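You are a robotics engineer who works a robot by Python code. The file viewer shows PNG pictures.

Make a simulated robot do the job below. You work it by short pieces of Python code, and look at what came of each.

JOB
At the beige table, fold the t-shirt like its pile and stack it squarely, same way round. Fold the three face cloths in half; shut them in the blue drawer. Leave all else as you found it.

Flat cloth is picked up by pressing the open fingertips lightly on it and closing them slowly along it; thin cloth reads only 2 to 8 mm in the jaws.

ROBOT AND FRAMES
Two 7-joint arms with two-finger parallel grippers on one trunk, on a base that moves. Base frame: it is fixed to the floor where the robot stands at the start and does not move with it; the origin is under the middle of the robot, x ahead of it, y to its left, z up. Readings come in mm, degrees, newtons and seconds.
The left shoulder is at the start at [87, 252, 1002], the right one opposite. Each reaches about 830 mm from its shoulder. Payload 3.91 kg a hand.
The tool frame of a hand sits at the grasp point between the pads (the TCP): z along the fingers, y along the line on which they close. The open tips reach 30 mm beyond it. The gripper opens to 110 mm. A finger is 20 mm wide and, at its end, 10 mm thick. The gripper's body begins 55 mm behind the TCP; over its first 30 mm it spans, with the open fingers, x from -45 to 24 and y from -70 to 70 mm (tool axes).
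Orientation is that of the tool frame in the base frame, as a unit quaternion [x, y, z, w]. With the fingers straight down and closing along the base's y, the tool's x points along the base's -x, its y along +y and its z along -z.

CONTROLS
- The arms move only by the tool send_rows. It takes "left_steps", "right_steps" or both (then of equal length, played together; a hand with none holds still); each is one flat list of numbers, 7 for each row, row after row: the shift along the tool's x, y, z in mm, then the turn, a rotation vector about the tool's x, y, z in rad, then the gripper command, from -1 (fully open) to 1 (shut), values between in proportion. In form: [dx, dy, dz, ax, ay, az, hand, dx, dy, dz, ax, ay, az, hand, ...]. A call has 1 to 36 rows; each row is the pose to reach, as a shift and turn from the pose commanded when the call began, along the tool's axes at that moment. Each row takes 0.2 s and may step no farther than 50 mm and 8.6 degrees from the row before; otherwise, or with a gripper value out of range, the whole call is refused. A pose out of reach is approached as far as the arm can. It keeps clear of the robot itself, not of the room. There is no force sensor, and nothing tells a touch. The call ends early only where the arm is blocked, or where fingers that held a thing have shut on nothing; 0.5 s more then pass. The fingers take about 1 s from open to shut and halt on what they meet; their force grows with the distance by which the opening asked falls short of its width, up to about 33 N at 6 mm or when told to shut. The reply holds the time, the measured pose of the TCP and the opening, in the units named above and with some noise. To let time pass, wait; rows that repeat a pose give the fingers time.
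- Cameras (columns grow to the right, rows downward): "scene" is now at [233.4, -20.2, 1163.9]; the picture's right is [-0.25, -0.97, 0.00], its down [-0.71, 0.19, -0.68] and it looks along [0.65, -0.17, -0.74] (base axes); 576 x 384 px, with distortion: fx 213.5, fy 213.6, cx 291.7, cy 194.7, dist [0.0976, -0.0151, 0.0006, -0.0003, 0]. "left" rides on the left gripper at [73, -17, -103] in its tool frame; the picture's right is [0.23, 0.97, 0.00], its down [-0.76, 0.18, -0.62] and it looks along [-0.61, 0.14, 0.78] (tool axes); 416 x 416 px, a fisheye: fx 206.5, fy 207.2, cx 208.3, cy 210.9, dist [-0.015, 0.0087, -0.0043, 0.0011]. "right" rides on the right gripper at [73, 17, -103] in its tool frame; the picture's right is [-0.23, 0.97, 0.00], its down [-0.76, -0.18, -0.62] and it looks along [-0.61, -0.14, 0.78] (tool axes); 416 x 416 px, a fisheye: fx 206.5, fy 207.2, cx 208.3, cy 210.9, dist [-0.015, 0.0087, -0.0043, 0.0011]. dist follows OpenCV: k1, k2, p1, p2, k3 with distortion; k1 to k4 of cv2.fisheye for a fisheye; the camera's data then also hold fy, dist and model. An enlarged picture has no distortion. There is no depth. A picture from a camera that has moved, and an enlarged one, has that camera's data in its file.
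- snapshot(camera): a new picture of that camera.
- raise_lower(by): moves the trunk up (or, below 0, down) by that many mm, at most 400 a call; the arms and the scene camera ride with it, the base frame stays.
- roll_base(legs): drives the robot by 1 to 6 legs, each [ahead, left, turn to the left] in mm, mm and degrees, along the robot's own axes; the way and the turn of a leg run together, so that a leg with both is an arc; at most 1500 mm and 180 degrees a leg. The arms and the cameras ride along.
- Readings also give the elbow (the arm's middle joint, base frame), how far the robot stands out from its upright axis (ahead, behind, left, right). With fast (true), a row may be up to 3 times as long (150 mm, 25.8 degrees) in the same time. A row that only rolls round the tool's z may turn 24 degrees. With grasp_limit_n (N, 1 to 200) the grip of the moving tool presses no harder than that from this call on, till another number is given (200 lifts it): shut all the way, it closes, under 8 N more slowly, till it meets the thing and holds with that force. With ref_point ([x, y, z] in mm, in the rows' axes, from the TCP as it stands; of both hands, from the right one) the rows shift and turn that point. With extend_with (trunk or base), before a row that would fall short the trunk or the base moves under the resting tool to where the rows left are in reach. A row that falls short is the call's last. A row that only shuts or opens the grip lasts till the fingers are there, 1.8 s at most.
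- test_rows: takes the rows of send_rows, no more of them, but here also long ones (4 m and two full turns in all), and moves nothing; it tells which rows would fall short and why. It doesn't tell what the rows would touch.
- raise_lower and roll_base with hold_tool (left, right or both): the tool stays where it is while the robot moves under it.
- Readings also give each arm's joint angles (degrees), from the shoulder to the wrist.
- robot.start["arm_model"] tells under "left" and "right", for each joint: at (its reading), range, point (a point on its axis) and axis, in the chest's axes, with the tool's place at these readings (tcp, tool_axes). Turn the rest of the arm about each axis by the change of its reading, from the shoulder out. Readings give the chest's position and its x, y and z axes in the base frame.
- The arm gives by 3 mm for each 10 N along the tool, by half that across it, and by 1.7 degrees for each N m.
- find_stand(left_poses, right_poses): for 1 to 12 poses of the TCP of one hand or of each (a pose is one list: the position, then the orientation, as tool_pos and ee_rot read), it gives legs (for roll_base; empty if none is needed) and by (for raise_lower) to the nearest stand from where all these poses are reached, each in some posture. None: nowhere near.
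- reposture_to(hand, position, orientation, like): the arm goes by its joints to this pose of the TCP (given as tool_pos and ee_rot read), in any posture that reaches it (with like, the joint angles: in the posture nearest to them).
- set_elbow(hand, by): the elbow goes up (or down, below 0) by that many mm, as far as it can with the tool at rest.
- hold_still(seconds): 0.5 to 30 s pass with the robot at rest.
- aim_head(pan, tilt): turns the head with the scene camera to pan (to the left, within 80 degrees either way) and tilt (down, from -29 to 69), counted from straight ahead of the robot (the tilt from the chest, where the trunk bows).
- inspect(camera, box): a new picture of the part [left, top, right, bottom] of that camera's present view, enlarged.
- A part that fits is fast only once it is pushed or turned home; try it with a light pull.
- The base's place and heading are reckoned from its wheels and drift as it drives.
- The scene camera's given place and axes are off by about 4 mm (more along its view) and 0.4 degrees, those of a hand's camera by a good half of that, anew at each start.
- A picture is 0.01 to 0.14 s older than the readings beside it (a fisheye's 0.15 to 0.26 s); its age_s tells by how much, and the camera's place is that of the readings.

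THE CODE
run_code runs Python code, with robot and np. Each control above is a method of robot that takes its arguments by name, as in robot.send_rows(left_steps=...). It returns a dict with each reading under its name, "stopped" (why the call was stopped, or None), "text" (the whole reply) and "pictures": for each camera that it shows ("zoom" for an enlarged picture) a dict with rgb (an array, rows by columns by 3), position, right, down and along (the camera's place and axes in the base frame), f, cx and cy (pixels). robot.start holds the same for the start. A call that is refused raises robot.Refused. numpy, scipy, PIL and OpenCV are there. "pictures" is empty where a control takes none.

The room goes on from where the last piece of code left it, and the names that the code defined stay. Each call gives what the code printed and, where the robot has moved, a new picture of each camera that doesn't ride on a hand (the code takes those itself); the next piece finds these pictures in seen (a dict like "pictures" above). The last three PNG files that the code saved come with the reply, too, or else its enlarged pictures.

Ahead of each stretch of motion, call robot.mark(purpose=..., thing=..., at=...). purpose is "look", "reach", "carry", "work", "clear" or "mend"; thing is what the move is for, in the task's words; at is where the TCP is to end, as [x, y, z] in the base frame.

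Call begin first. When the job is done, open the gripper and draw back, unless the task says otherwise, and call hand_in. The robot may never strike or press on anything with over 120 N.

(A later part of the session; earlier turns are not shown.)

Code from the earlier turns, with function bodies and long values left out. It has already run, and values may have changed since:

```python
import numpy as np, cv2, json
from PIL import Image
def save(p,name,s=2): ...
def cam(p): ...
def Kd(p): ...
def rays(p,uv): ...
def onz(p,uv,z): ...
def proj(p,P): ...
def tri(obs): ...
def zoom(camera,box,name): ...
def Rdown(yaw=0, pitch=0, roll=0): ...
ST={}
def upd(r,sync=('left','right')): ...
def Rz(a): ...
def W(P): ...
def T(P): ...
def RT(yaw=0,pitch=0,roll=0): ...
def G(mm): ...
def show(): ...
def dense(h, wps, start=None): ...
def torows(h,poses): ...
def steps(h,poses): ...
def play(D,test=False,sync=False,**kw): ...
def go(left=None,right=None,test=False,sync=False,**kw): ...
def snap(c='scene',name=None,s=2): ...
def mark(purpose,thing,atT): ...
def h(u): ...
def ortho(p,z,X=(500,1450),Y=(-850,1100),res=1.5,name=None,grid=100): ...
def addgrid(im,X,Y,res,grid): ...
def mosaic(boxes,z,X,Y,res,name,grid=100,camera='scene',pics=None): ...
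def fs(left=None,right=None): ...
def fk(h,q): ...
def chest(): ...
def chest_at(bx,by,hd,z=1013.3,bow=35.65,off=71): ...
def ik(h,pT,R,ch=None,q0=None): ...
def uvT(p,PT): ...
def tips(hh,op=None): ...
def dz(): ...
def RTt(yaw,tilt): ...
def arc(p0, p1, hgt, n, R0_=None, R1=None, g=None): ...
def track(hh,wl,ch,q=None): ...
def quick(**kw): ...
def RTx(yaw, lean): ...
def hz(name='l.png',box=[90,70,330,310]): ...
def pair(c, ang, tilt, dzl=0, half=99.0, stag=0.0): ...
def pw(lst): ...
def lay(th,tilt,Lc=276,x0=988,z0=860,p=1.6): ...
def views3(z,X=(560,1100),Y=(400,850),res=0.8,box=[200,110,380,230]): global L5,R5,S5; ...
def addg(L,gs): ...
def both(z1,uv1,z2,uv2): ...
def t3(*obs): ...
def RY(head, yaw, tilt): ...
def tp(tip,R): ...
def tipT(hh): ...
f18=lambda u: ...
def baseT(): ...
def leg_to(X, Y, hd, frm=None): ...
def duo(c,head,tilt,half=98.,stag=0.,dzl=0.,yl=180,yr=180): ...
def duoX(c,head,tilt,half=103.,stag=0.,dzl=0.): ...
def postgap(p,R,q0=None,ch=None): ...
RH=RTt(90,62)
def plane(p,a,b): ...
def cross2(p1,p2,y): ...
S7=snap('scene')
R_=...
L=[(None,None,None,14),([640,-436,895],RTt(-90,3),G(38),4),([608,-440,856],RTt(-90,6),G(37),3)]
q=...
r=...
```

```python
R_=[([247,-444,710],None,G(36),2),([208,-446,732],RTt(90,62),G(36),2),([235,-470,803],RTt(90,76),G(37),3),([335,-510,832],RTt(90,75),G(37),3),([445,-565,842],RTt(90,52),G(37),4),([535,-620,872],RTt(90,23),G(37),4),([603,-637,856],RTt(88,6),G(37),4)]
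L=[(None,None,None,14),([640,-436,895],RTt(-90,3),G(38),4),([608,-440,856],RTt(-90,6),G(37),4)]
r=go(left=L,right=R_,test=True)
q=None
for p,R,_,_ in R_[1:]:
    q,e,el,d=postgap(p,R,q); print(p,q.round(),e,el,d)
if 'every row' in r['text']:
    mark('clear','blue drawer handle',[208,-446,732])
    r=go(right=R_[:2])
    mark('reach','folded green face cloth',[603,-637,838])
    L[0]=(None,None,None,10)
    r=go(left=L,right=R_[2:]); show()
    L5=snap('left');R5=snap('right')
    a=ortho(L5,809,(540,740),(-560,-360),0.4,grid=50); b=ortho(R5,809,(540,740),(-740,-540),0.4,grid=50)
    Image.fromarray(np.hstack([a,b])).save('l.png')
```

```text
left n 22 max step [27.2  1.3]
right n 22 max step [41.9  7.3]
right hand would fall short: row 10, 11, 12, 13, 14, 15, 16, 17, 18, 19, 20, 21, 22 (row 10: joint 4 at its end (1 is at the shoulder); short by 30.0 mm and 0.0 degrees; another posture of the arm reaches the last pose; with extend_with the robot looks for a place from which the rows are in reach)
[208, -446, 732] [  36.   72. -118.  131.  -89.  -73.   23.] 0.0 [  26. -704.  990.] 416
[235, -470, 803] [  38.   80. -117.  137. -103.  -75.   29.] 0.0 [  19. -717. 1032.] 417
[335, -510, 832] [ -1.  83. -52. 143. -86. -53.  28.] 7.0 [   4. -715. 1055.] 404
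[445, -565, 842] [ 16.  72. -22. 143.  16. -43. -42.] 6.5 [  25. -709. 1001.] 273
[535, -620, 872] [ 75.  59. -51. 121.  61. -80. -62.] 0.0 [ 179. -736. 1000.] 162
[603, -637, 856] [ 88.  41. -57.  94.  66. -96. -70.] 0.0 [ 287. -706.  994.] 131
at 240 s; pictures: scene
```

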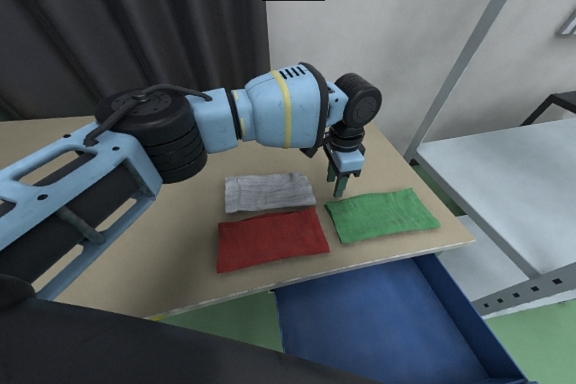

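```python
R_=[([247,-444,710],None,G(36),2),([208,-446,732],RTt(90,62),G(36),2),([215,-545,768],RTt(90,66),G(37),3),([265,-625,815],RTt(90,68),G(37),3),([375,-642,836],RTt(90,58),G(37),3),([490,-638,858],RTt(90,32),G(37),4),([560,-637,868],RTt(89,15),G(37),3),([603,-637,856],RTt(88,6),G(37),2)]
L=[(None,None,None,14),([640,-436,895],RTt(-90,3),G(38),4),([608,-440,856],RTt(-90,6),G(37),4)]
r=go(left=L,right=R_,test=True)
q=None
for p,R,_,_ in R_[1:]:
    q,e,el,d=postgap(p,R,q); print(p,q.round(),e,el,d)
if 'every row' in r['text']:
    mark('clear','blue drawer handle',[208,-446,732])
    r=go(right=R_[:2])
    mark('reach','folded green face cloth',[603,-637,838])
    L[0]=(None,None,None,10)
    r=go(left=L,right=R_[2:]); show()
    L5=snap('left');R5=snap('right')
    a=ortho(L5,809,(540,740),(-560,-360),0.4,grid=50); b=ortho(R5,809,(540,740),(-740,-540),0.4,grid=50)
    Image.fromarray(np.hstack([a,b])).save('l.png')
```

```text
left n 22 max step [27.2  1.3]
right n 22 max step [41.   6.5]
every row is in reach
[208, -446, 732] [  36.   72. -118.  131.  -89.  -73.   23.] 0.0 [  26. -704.  990.] 416
[215, -545, 768] [  41.   91. -113.  131.  -99.  -63.   44.] 0.0 [   7. -723. 1095.] 422
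[265, -625, 815] [  46.  104. -100.  132. -101.  -51.   62.] 0.0 [  -4. -713. 1167.] 393
[375, -642, 836] [ 46. 101. -71. 137. -53. -25.  32.] 0.0 [  13. -723. 1156.] 277
[490, -638, 858] [ 51.  68. -33. 129.  56. -66. -65.] 0.0 [  96. -731.  999.] 174
[560, -637, 868] [ 74.  48. -43. 110.  61. -94. -70.] 0.0 [ 224. -715.  967.] 143
[603, -637, 856] [  82.   38.  -48.   94.   60. -101.  -73.] 0.0 [ 289. -693.  969.] 138
left T [ 607.7 -439.5  855.4] cmd [ 608. -440.  856.] z [0.1, -0.0, -0.99] y [0.99, -0.0, 0.1] open 38.3 elbow [ 656. -142. 1090.] j [114.6, -0.9, -97.8, 81.7, 81.7, -83.7, 19.0]
right T [ 603.3 -636.6  856.2] cmd [ 603. -637.  856.] z [0.1, -0.0, -1.0] y [-0.99, 0.03, -0.1] open 35.8 elbow [ 292. -686.  960.] j [80.7, 36.0, -45.4, 93.1, 58.0, -103.6, -73.8]
base T [ 202.9 -173.5] hdg -9.6 chest [ 247.7 -189.  1125.9] trunk [-381.0, 133.0] clock 245.6 stopped None
at 246 s; pictures: scene, l.png
```

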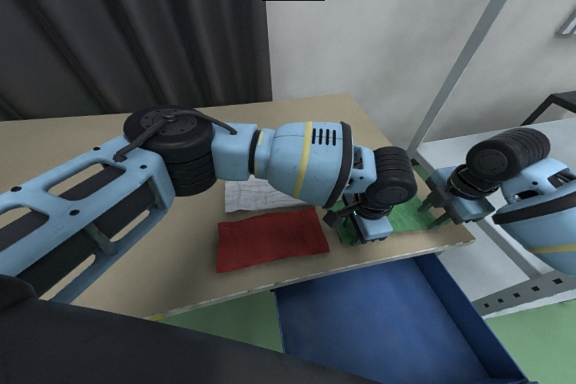

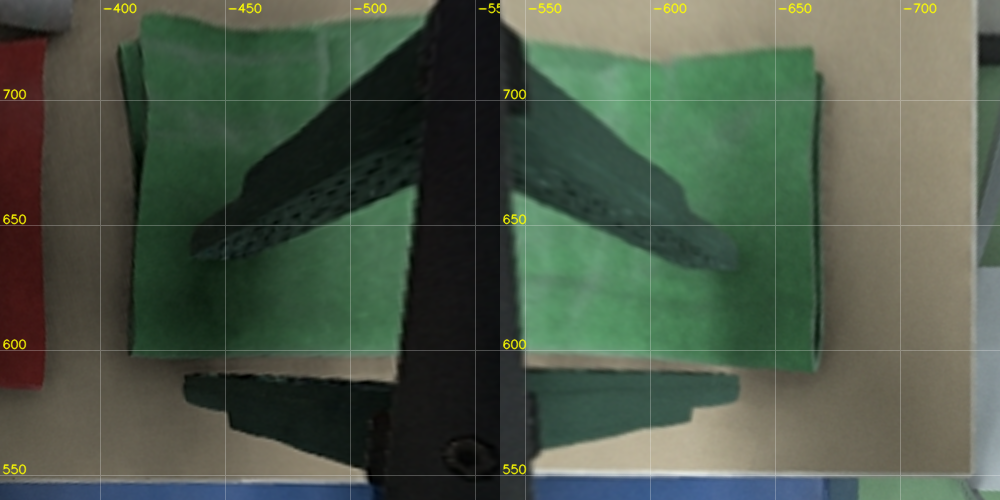

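```python
r=go(left=[([609,-440,844],None,None,1),([609,-440,833],None,None,2)],right=[([604,-637,843],None,None,1),([604,-637,831.5],None,None,2)]); print(dz())
r=go(left=[([618,-440,833.5],None,1,8),(None,None,1,1)],right=[([613,-637,832],None,1,8),(None,None,1,1)]); print(dz(),r['stopped'])
hz(box=[120,80,320,280])
```

```text
{'left': ([609.0, -439.8, 836.2], [-0.0, 0.2, 3.2], 38.3), 'right': ([604.1, -637.1, 835.1], [0.1, -0.1, 3.6], 35.8)}
{'left': ([615.4, -440.5, 838.2], [-2.6, -0.5, 4.7], 8.2), 'right': ([612.8, -636.4, 836.0], [-0.2, 0.6, 4.0], 8.2)} None
at 254 s; pictures: scene, l.png
```

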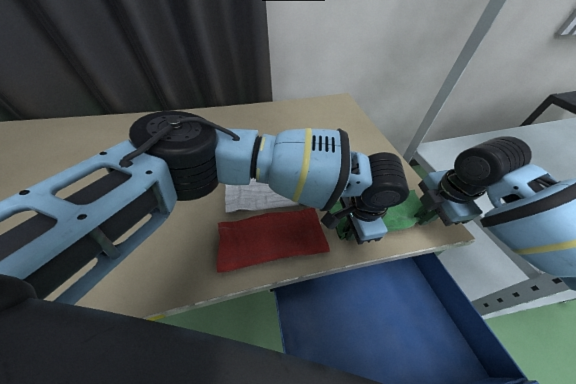

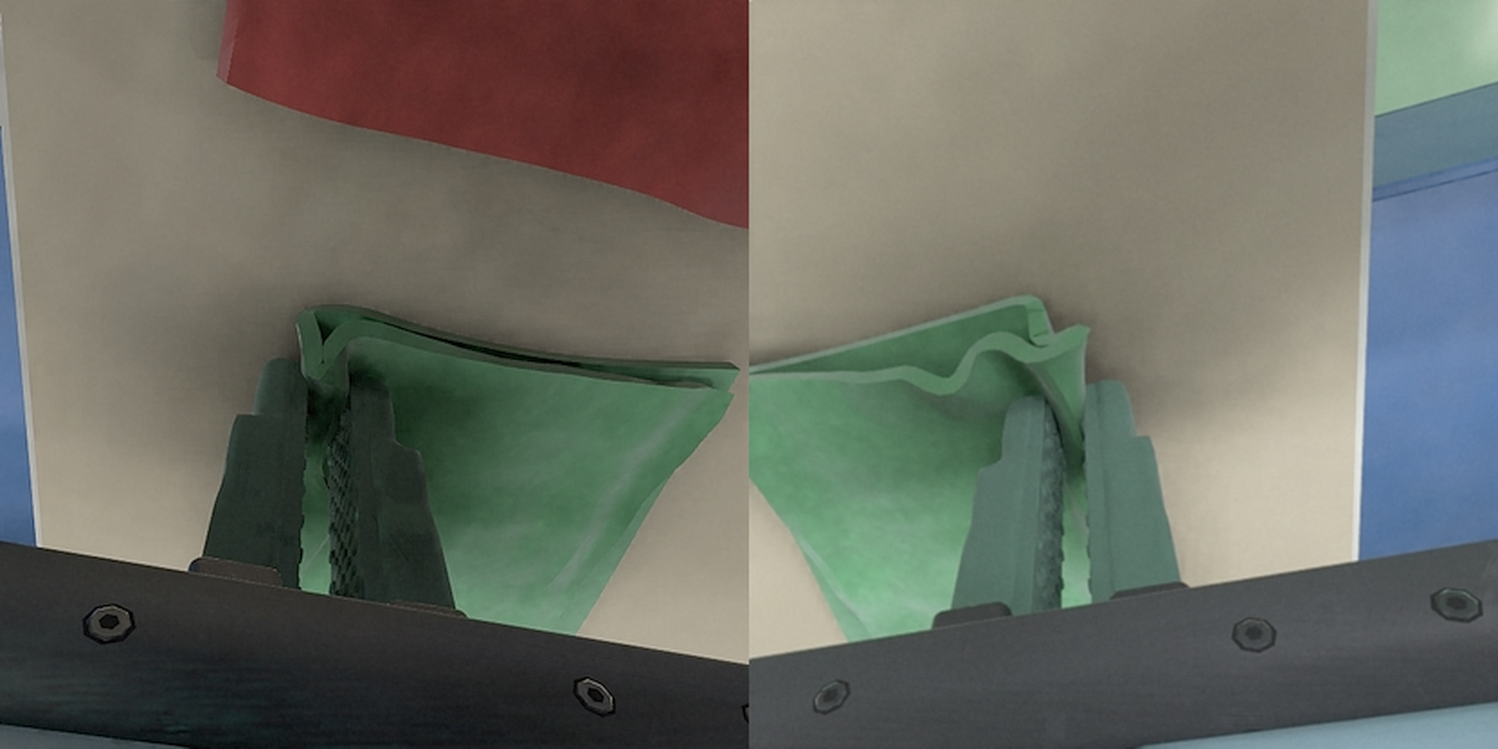

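```python
def into(y,zf,half,x0=505):
    return [(duoX([x0+8,y,zf+135],0,2,half),3),(duoX([x0,y,zf+105],0,0,half),2),(duoX([x0-35,y,zf+72],0,0,half),2),(duoX([x0-75,y,zf+40],0,0,half),2),(duoX([x0-100,y,zf+20],0,0,half),2)]
YD=-420
seq=[(duoX([616,-538,822],-1.2,6,98.3),2),(duoX([595,-525,880],-1,5,98.3),3),(duoX([535,-465,900],0,4,98.3),3),(duoX([515,YD-5,860],0,3,98.3),2)]+into(YD,660,98.3)
L,R_=pw(seq); r=go(left=L,right=R_,test=True)
if 'every row' in r['text']:
    mark('carry','folded green face cloth into the drawer',L[-1][0])
    r=go(left=L,right=R_); print(dz(),r['stopped']); show()
    views3(668,X=(320,590),Y=(-600,-230),res=0.7,box=[270,240,490,384]); hz(box=[90,60,340,310])
```

```text
left n 21 max step [34.2  1. ]
right n 21 max step [33.1  1. ]
every row is in reach
{'left': ([404.3, -321.6, 710.6], [-0.7, 0.1, 0.6], 5.4), 'right': ([404.9, -518.2, 710.0], [-0.1, 0.1, 0.0], 7.4)} None
left T [ 404.3 -321.6  710.6] cmd [ 405.  -321.7  710. ] z [-0.0, -0.0, -1.0] y [1.0, -0.0, -0.0] open 5.4 elbow [ 630. -126.  978.] j [95.7, -0.6, -113.3, 110.4, 60.0, -78.1, 54.1]
right T [ 404.9 -518.2  710. ] cmd [ 405.  -518.3  710. ] z [-0.0, -0.0, -1.0] y [-1.0, 0.0, 0.0] open 7.4 elbow [ 179. -719.  961.] j [70.3, 55.1, -79.7, 126.1, 50.7, -82.2, -43.9]
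base T [ 202.9 -173.5] hdg -9.6 chest [ 247.4 -189.  1126.8] trunk [-381.0, 133.0] clock 258.3 stopped None
at 258 s; pictures: scene, o.png, l.png
```

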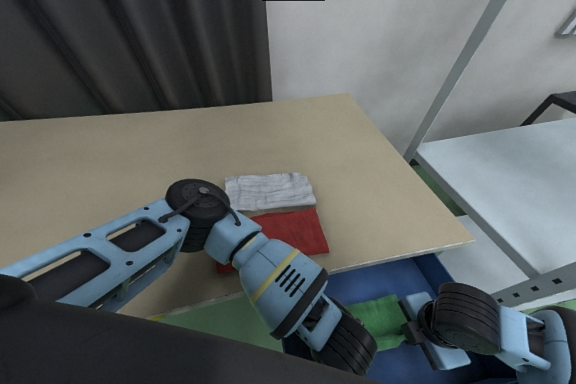

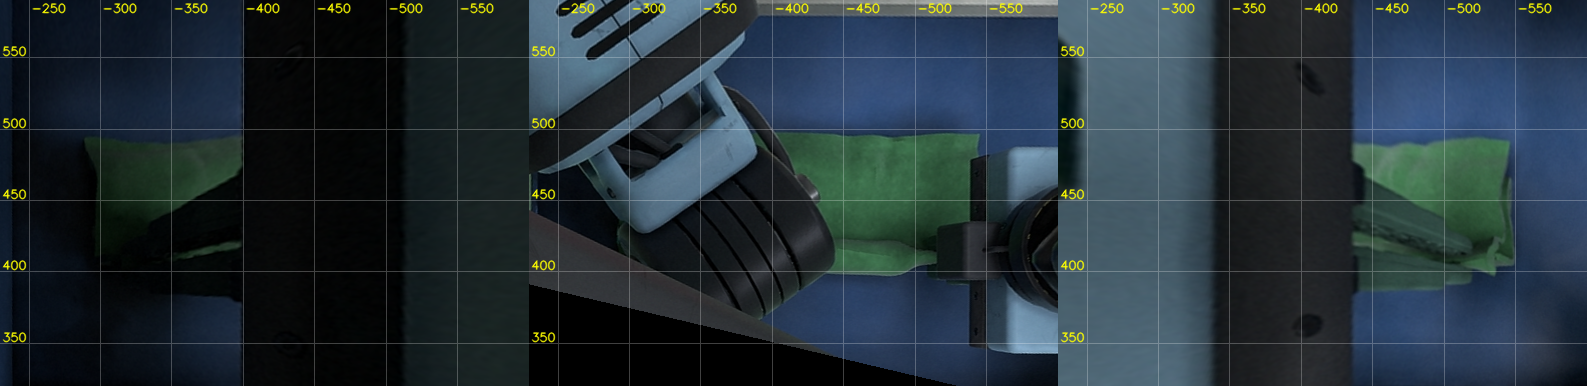

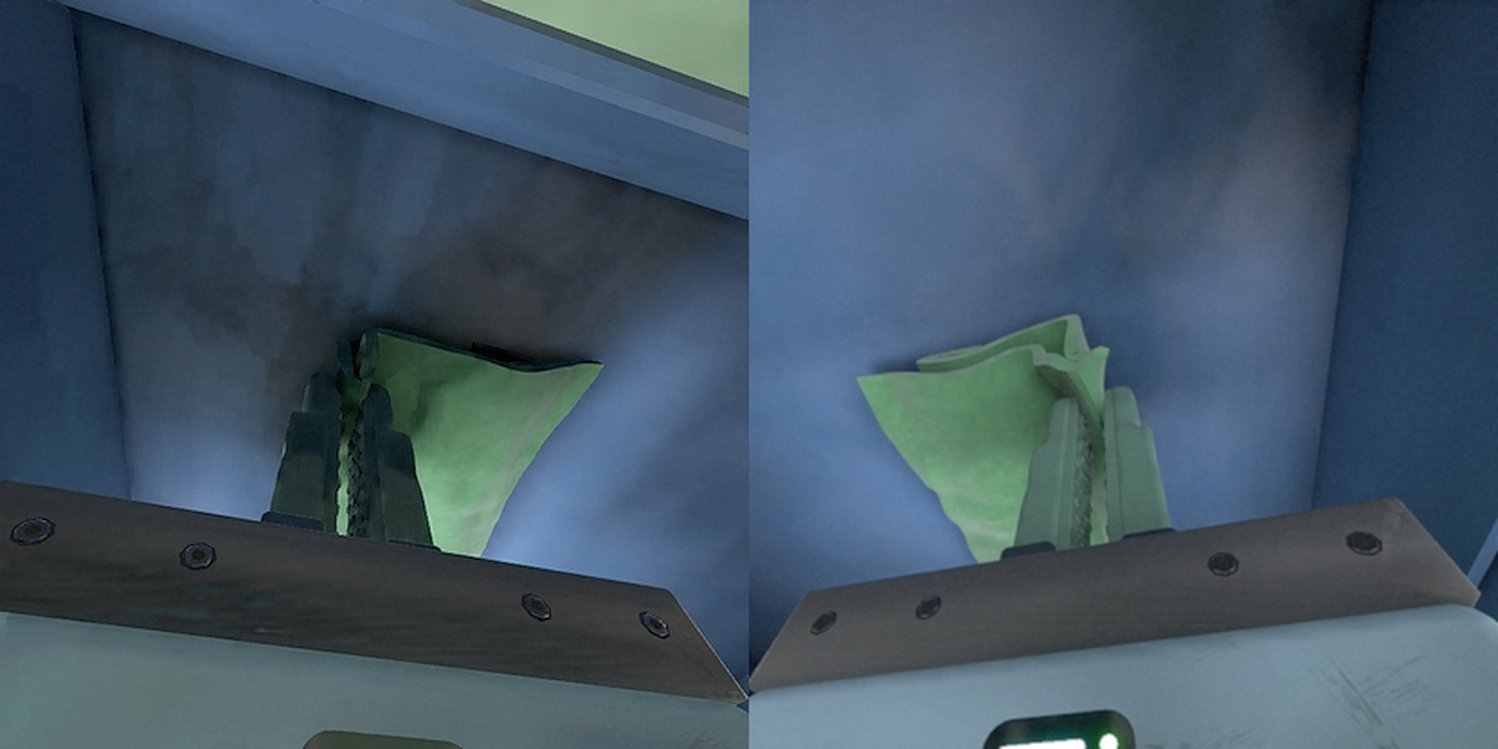

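```python
a=robot.inspect(camera='left',box=[200,140,310,250])['pictures']['zoom'];b=robot.inspect(camera='right',box=[115,140,225,250])['pictures']['zoom']
Image.fromarray(np.hstack([a['rgb'],b['rgb']])).resize((1498,749),Image.LANCZOS).point(lambda v:min(255,int(255*(v/255)**0.55))).save('l.png')
```

```text
at 258 s; pictures: l.png
```

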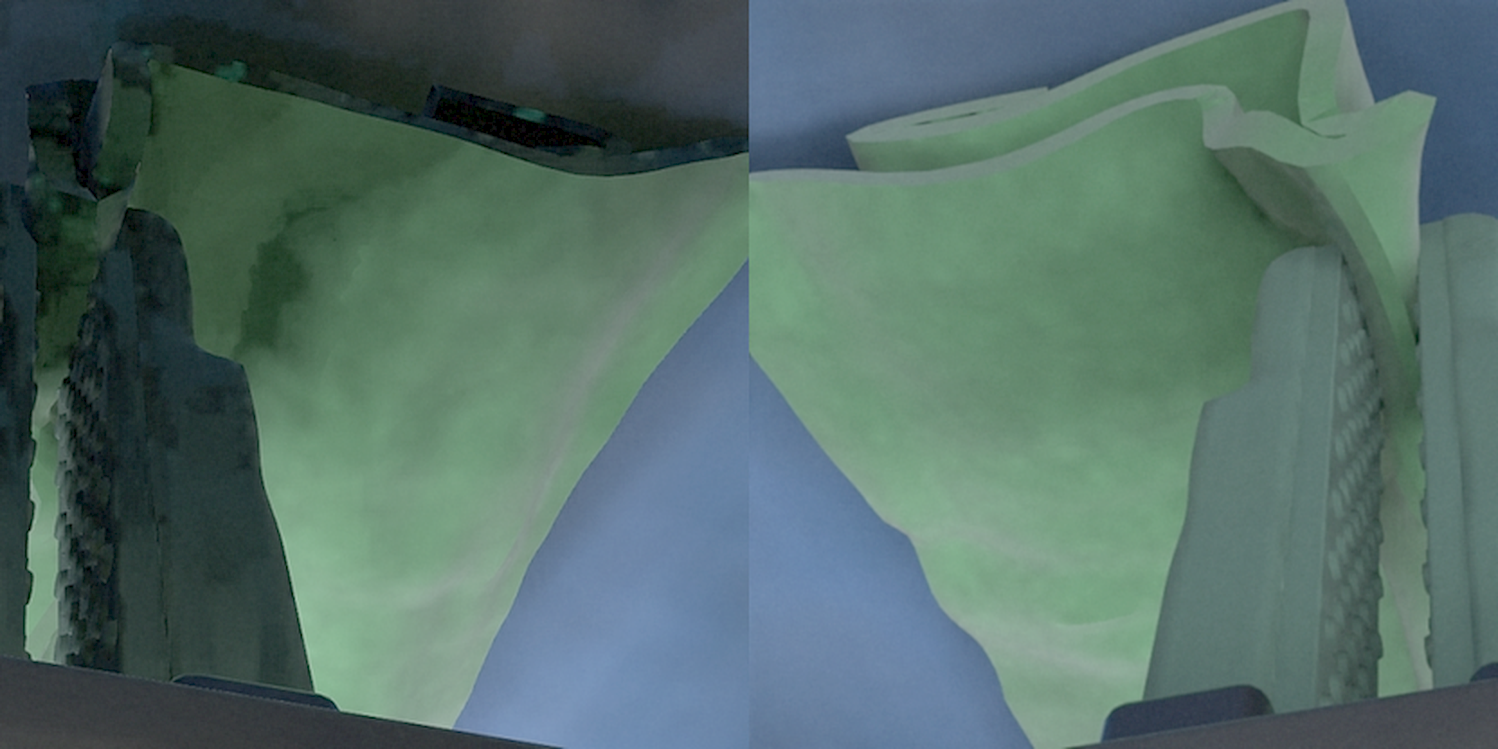

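```python
seq=[(duoX([435,YD,735],0,0,98.3),2),(duoX([490,YD,790],0,0,98.3),3),(duoX([522,YD,800],0,0,98.3),2)]
L,R_=pw(seq); mark('mend','folded green face cloth',L[-1][0])
r=go(left=L,right=R_); print(dz(),r['stopped'])
L5=snap('left');R5=snap('right');S5=snap('scene')
hz(box=[100,60,320,280]); Zs=zoom('scene',[270,230,450,350],'z1.png')
```

```text
{'left': ([522.5, -321.5, 830.1], [0.5, 0.2, 0.1], 5.5), 'right': ([522.2, -518.2, 830.2], [0.2, 0.1, 0.2], 7.4)} None
at 261 s; pictures: scene, l.png, z1.png
```

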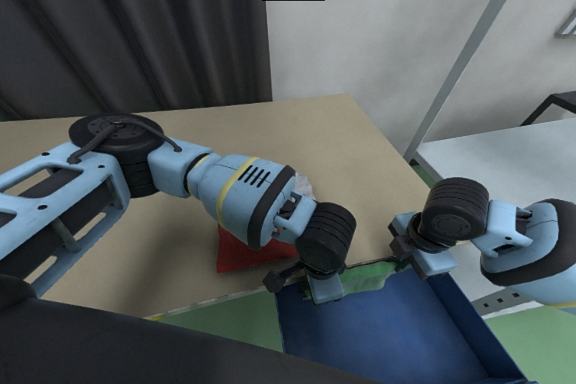

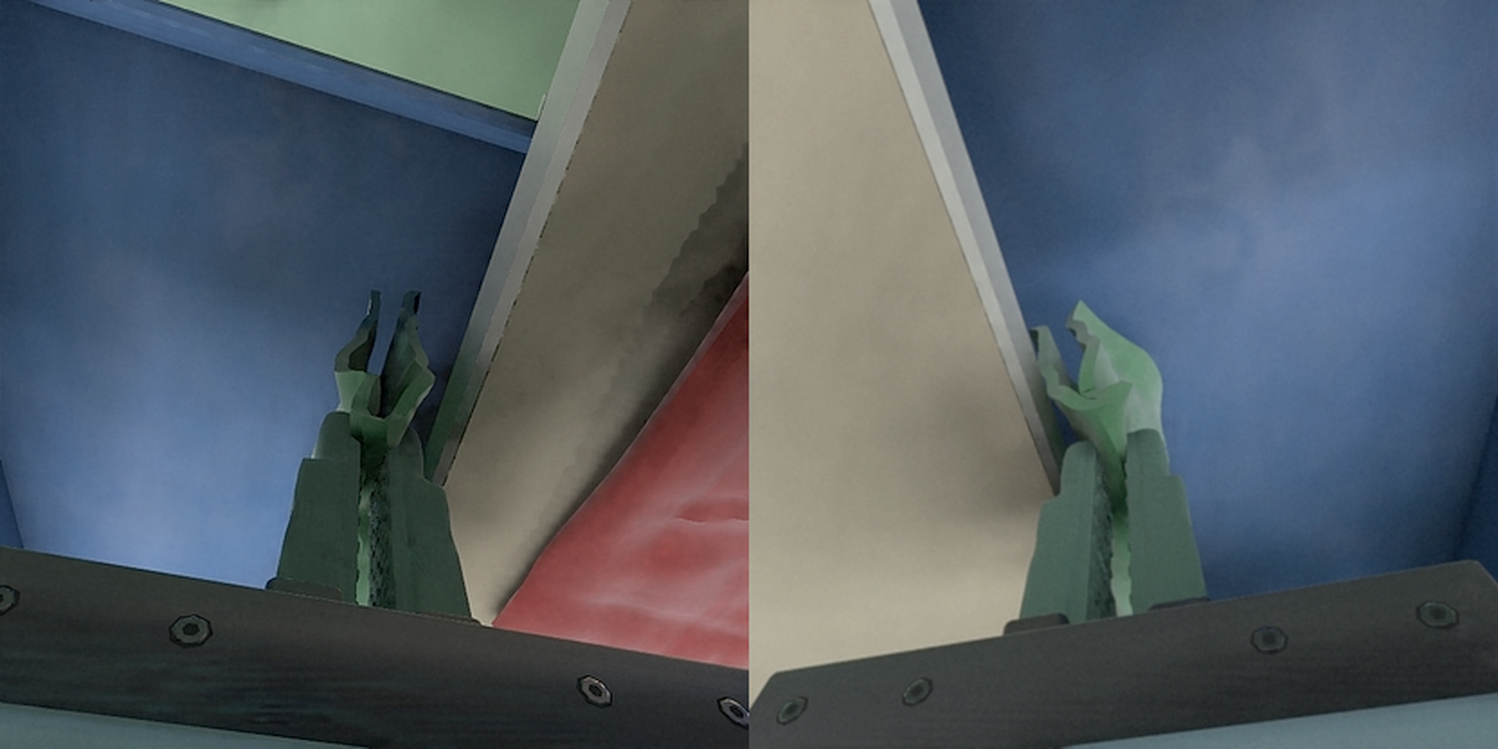

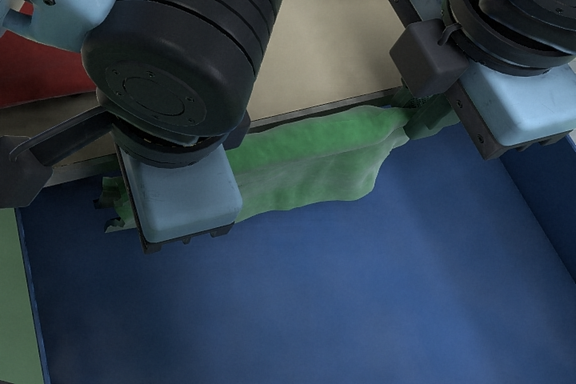

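```python
ZL=robot.inspect(camera='left',box=[100,60,320,280])['pictures']['zoom'];ZR=robot.inspect(camera='right',box=[100,60,320,280])['pictures']['zoom']
print('near layer left',t3((Zs,(106,232)),(ZL,f18((375,291)))),'far layer left',t3((Zs,(95,204)),(ZL,f18((412,292)))))
print('near layer right',t3((Zs,(374,188)),(ZR,f18((332,302)))),t3((Zs,(397,150)),(ZR,f18((332,302)))))
```

```text
near layer left ([518.7, -292.8, 728.9], [1.7, 1.7]) far layer left ([529.8, -285.5, 759.0], [3.5, 3.5])
near layer right ([528.1, -533.0, 654.6], [9.8, 9.8]) ([531.2, -542.5, 705.6], [0.7, 0.7])
at 263 s; pictures: 535_zoom.png, 536_zoom.png
```

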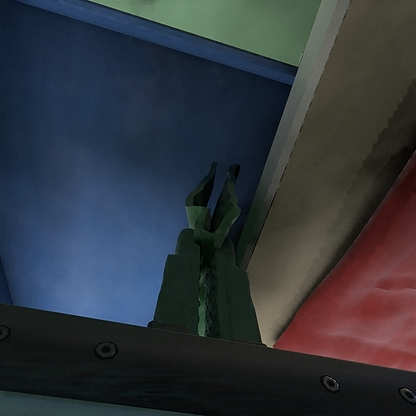

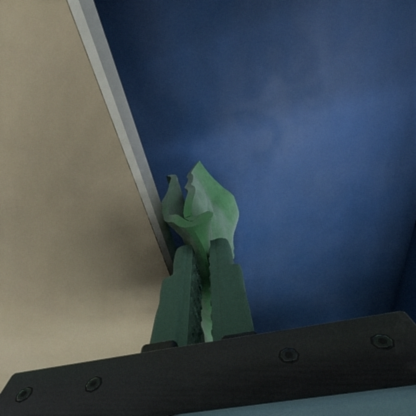

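```python
def trail(y,zf,half,xe=385):
    return [(duoX([xe+133,y,zf+127],0,0,half),1),(duoX([xe+108,y,zf+114],0,0,half),2),(duoX([xe+75,y,zf+99],0,0,half),2),(duoX([xe+42,y,zf+78],0,0,half),2),(duoX([xe+15,y,zf+48],0,0,half),2),(duoX([xe,y,zf+24],0,0,half),2)]
L,R_=pw(trail(YD,660,98.3)); r=go(left=L,right=R_,test=True)
def edgez():
    a=robot.inspect(camera='left',box=[160,110,330,280])['pictures']['zoom'];b=robot.inspect(camera='right',box=[90,110,260,280])['pictures']['zoom']
    Image.fromarray(np.hstack([a['rgb'],b['rgb']])).resize((1498,749),Image.LANCZOS).point(lambda v:min(255,int(255*(v/255)**0.6))).save('l.png')
if 'every row' in r['text']:
    mark('carry','folded green face cloth into the drawer',L[-1][0])
    r=go(left=L,right=R_); print(dz(),r['stopped']); edgez()
```

```text
left n 11 max step [20.9  0. ]
right n 11 max step [20.9  0. ]
every row is in reach
{'left': ([384.6, -322.0, 714.2], [-0.4, -0.3, 0.2], 5.4), 'right': ([384.9, -518.3, 714.3], [-0.1, 0.0, 0.3], 7.4)} None
at 266 s; pictures: scene, l.png
```

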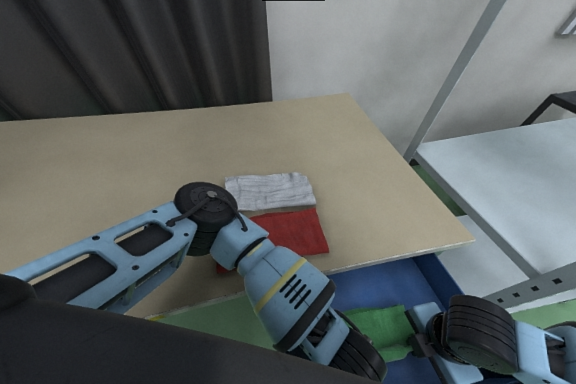

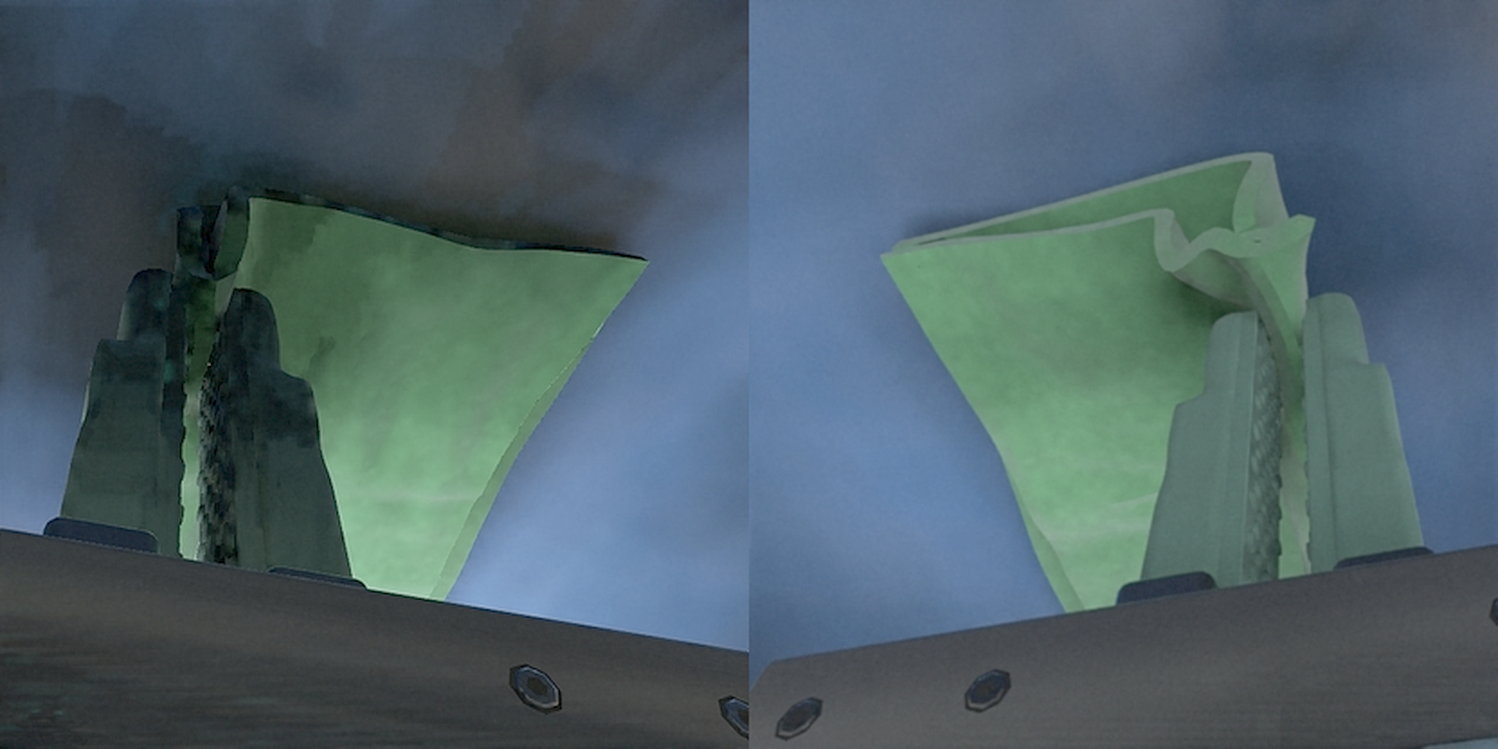

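```python
def release(y,zf,half,xe=385):
    seq=[(duoX([xe-5,y,zf+21],0,0,half),3),(duoX([xe-8,y,zf+45],0,0,half),2),(duoX([xe+25,y+5,zf+120],0,0,half),3)]
    L,R_=pw(seq); gs=[G(34),G(38),G(38)]; return addg(L,gs),addg(R_,gs)
L,R_=release(YD,660,98.3)
mark('clear','folded green face cloth',L[-1][0])
r=go(left=L,right=R_); print(dz(),r['stopped'])
views3(668,X=(300,570),Y=(-600,-230),res=0.7,box=[270,240,490,384]); hz(box=[90,60,340,310])
```

```text
{'left': ([409.8, -317.1, 810.7], [-0.2, -0.4, 0.7], 38.2), 'right': ([410.0, -512.8, 810.3], [-0.0, 0.5, 0.3], 37.8)} None
at 268 s; pictures: scene, o.png, l.png
```

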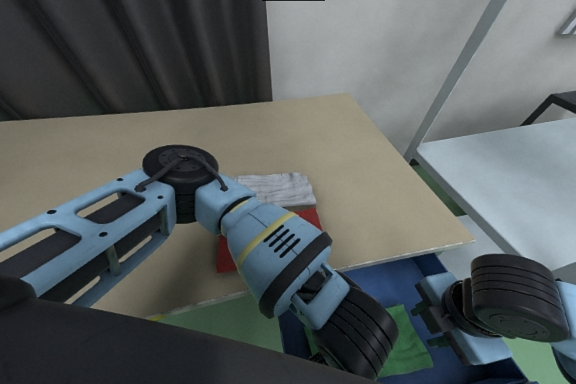

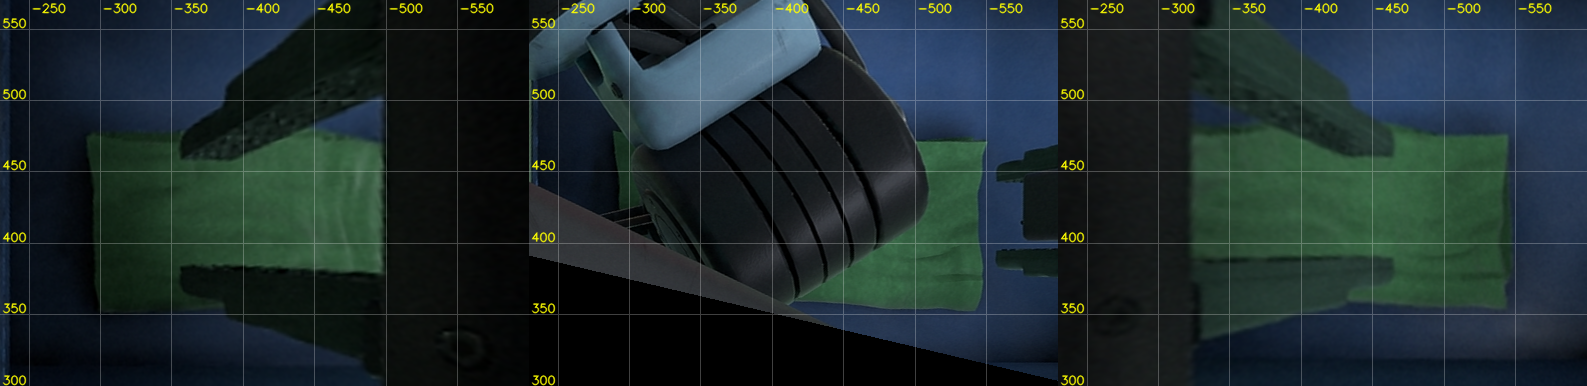

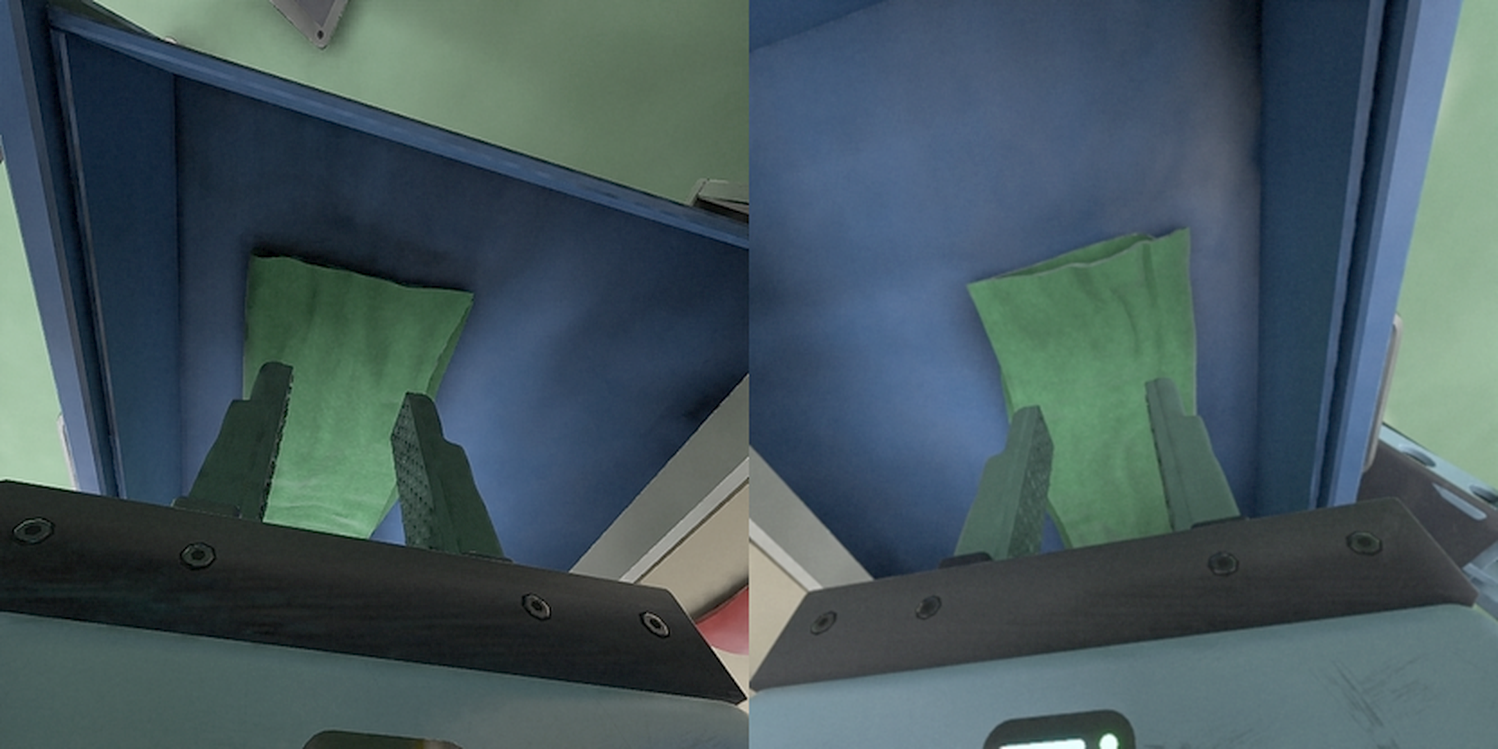

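```python
L=[([470,-265,885],RTt(-90,0),G(38),4),([560,-175,890],RTt(-90,3),G(38),4),([604,-150,856],RTt(-90,6),G(38),3)]
R_=[([470,-462,885],RTt(90,0),G(37),4),([555,-372,890],RTt(89,3),G(37),4),([598,-347,856],RTt(88,6),G(37),3)]
r=go(left=L,right=R_,test=True)
if 'every row' in r['text']:
    mark('reach','folded red face cloth',[604,-150,836])
    r=go(left=L,right=R_); show()
    L5=snap('left');R5=snap('right')
    a=ortho(L5,809,(540,780),(-280,-80),0.4,grid=50); b=ortho(R5,809,(540,780),(-430,-230),0.4,grid=50)
    Image.fromarray(np.hstack([a,b])).save('l.png')
```

```text
left n 11 max step [35.8  1. ]
right n 11 max step [34.8  1.1]
every row is in reach
left T [ 603.9 -149.8  855.7] cmd [ 604. -150.  856.] z [0.1, -0.01, -1.0] y [1.0, -0.0, 0.1] open 38.2 elbow [ 686.  140. 1088.] j [112.8, 49.2, -100.1, 137.5, 71.6, -85.2, 25.0]
right T [ 598.  -347.3  855.4] cmd [ 598. -347.  856.] z [0.1, -0.0, -0.99] y [-0.99, 0.04, -0.1] open 37.8 elbow [ 417. -608. 1020.] j [100.7, 14.6, -83.6, 105.3, 68.5, -93.6, -24.7]
base T [ 202.9 -173.5] hdg -9.6 chest [ 247.2 -189.2 1126.7] trunk [-381.0, 133.0] clock 271.0 stopped None
at 271 s; pictures: scene, l.png
```

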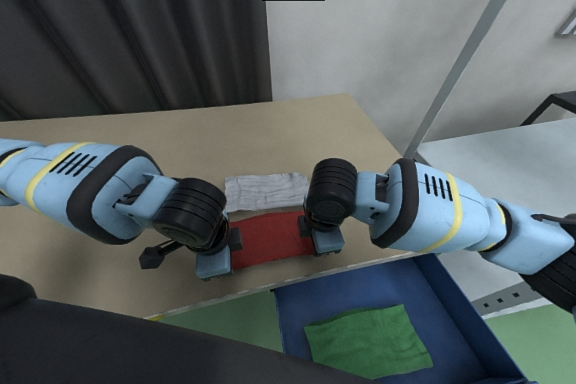

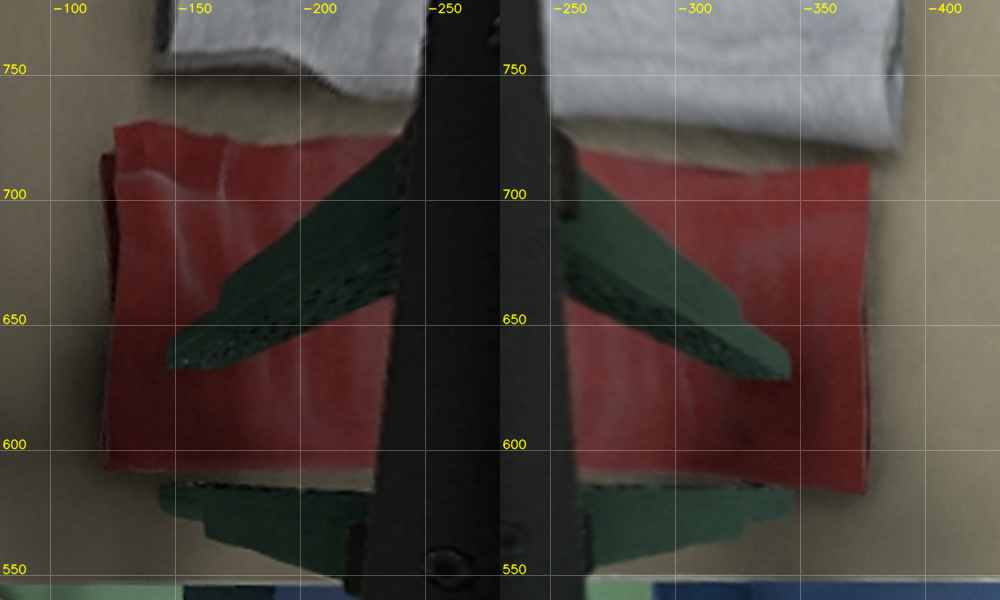

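```python
r=go(left=[([603,-150,844],None,None,1),([603,-150,833],None,None,2)],right=[([596,-347,843],None,None,1),([596,-347,831.5],None,None,2)]); print(dz())
r=go(left=[([612,-150,833.5],None,1,8),(None,None,1,1)],right=[([605,-347,832],None,1,8),(None,None,1,1)]); print(dz(),r['stopped'])
hz(box=[120,80,320,280])
```

```text
{'left': ([603.0, -150.1, 835.0], [-0.0, -0.1, 2.0], 38.4), 'right': ([596.4, -347.3, 834.0], [0.4, -0.3, 2.5], 37.9)}
{'left': ([610.2, -150.6, 836.4], [-1.8, -0.6, 2.9], 8.8), 'right': ([603.8, -346.5, 836.2], [-1.2, 0.5, 4.2], 7.7)} None
at 279 s; pictures: scene, l.png
```

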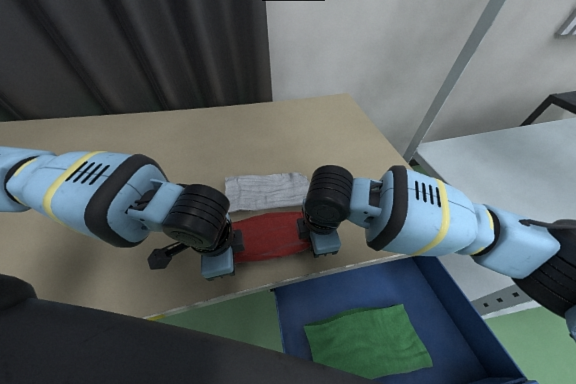

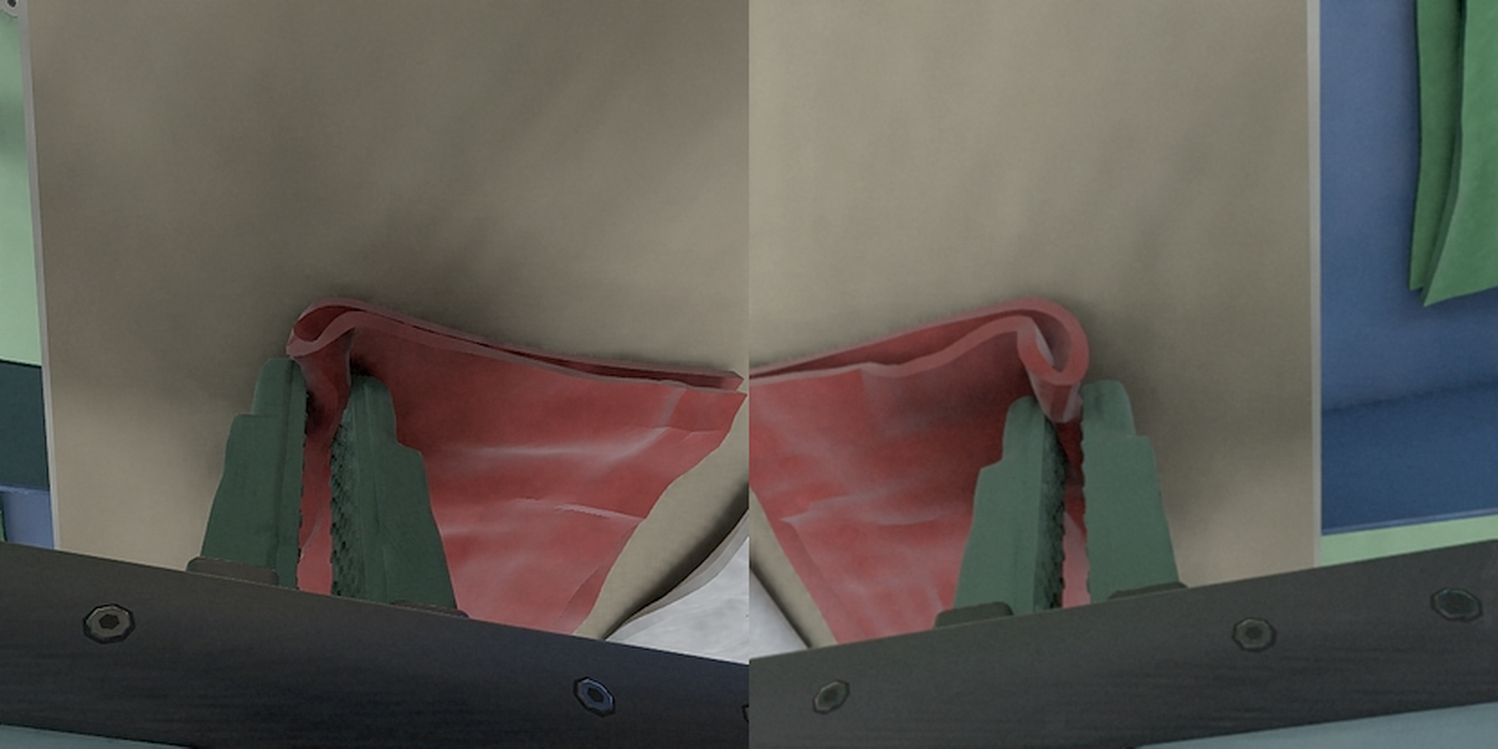

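```python
seq=[(duoX([612,-248,822],-2,6,98.3),2),(duoX([612,-262,895],-1.5,4,98.3),3),(duoX([585,-330,928],-1,2,98.3),3),(duoX([530,-405,915],0,0,98.3),3),(duoX([522,YD,850],0,0,98.3),3),(duoX([522,YD,814],0,0,98.3),3)]+trail(YD,673,98.3)
L,R_=pw(seq); r=go(left=L,right=R_,test=True)
if 'every row' in r['text']:
    mark('carry','folded red face cloth into the drawer',L[-1][0])
    r=go(left=L,right=R_); print(dz(),r['stopped']); edgez()
```

```text
left n 28 max step [37.4  1. ]
right n 28 max step [36.5  0.7]
every row is in reach
{'left': ([384.8, -321.8, 727.0], [-0.2, -0.1, 0.0], 6.8), 'right': ([385.2, -518.5, 727.3], [0.2, -0.2, 0.3], 6.2)} None
at 285 s; pictures: scene, l.png
```

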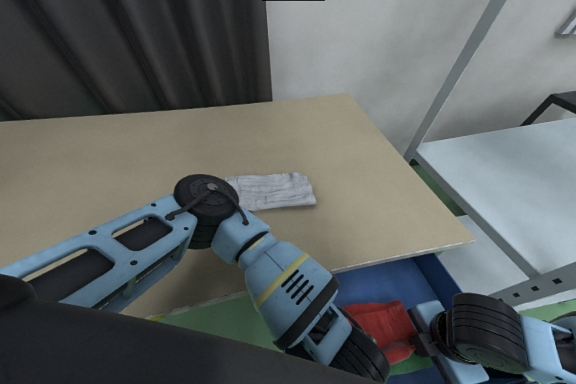

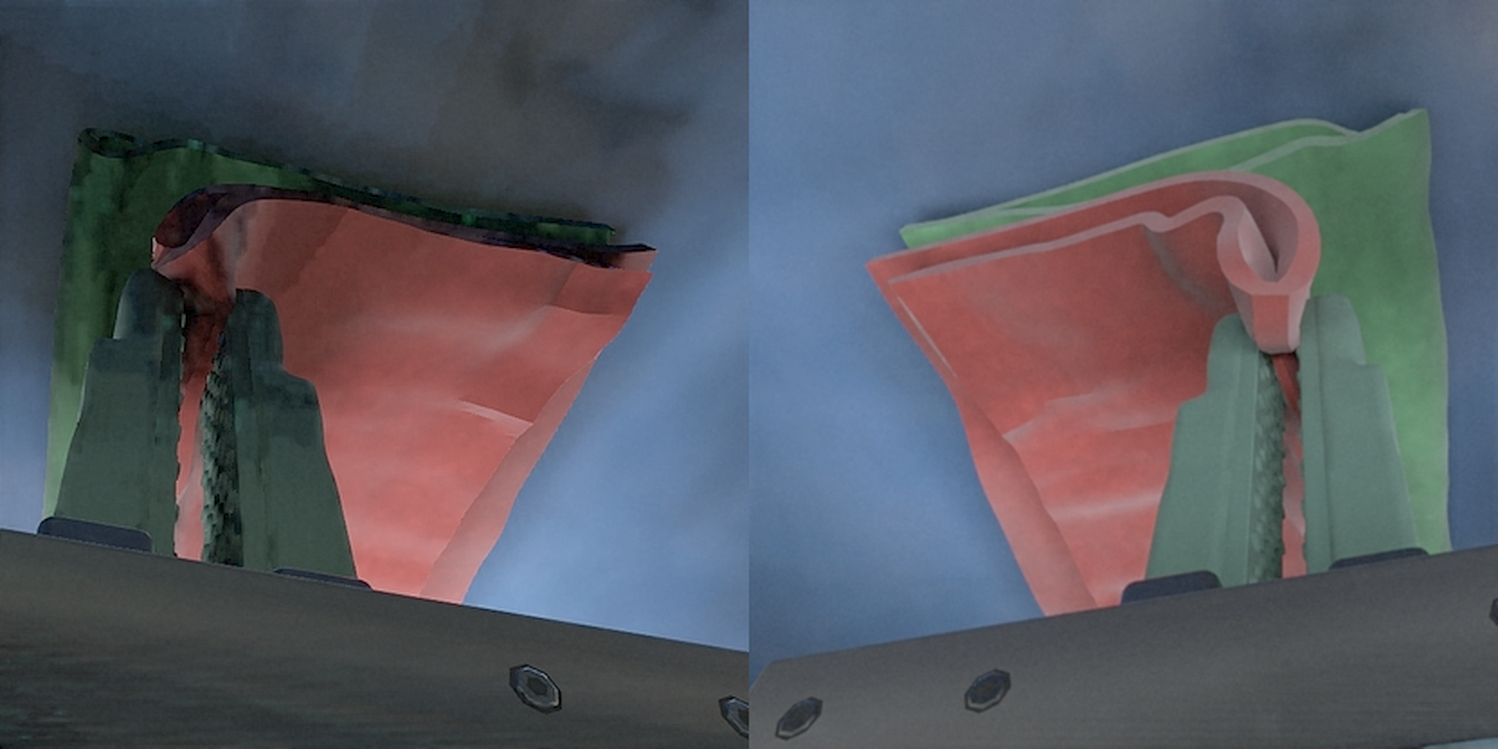

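```python
L,R_=release(YD,673,98.3)
mark('clear','folded red face cloth',L[-1][0])
L2=[([480,-280,890],RTt(-90,0),G(40),3),([660,-200,895],RY(-4,-90,3),G(42),5),([768,-174,860],RY(-6,-90,6),G(42),4)]
R2_=[([480,-475,890],RTt(90,0),G(38),3),([640,-388,895],RY(-4,90,3),G(38),5),([740,-358,860],RY(-7,90,6),G(38),4)]
r=go(left=L+L2,right=R_+R2_,test=True)
if 'every row' in r['text']:
    r=go(left=L,right=R_); hz('a.png',box=[90,60,340,310])
    mark('reach','folded white face cloth',[768,-174,836])
    r=go(left=L2,right=R2_); show()
    L5=snap('left');R5=snap('right')
    a=ortho(L5,809,(690,930),(-300,-100),0.4,grid=50); b=ortho(R5,809,(690,930),(-440,-240),0.4,grid=50)
    Image.fromarray(np.hstack([a,b])).save('o.png'); hz(box=[100,70,330,300])
```

```text
left n 20 max step [43.3  1. ]
right n 20 max step [39.6  1.1]
every row is in reach
left T [ 769.3 -173.2  859.6] cmd [ 768. -174.  860.] z [0.1, -0.01, -0.99] y [0.99, -0.1, 0.1] open 40.7 elbow [ 690.  128. 1097.] j [114.4, 47.2, -96.7, 105.7, 79.0, -80.3, -10.7]
right T [ 740.1 -358.4  859.3] cmd [ 740. -358.  860.] z [0.1, -0.01, -1.0] y [-0.99, 0.12, -0.1] open 37.7 elbow [ 465. -528. 1045.] j [105.0, -1.6, -81.1, 64.2, 69.8, -88.3, -44.1]
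base T [ 202.9 -173.5] hdg -9.6 chest [ 247.3 -189.1 1127. ] trunk [-381.0, 133.0] clock 290.3 stopped None
at 290 s; pictures: scene, a.png, o.png, l.png
```

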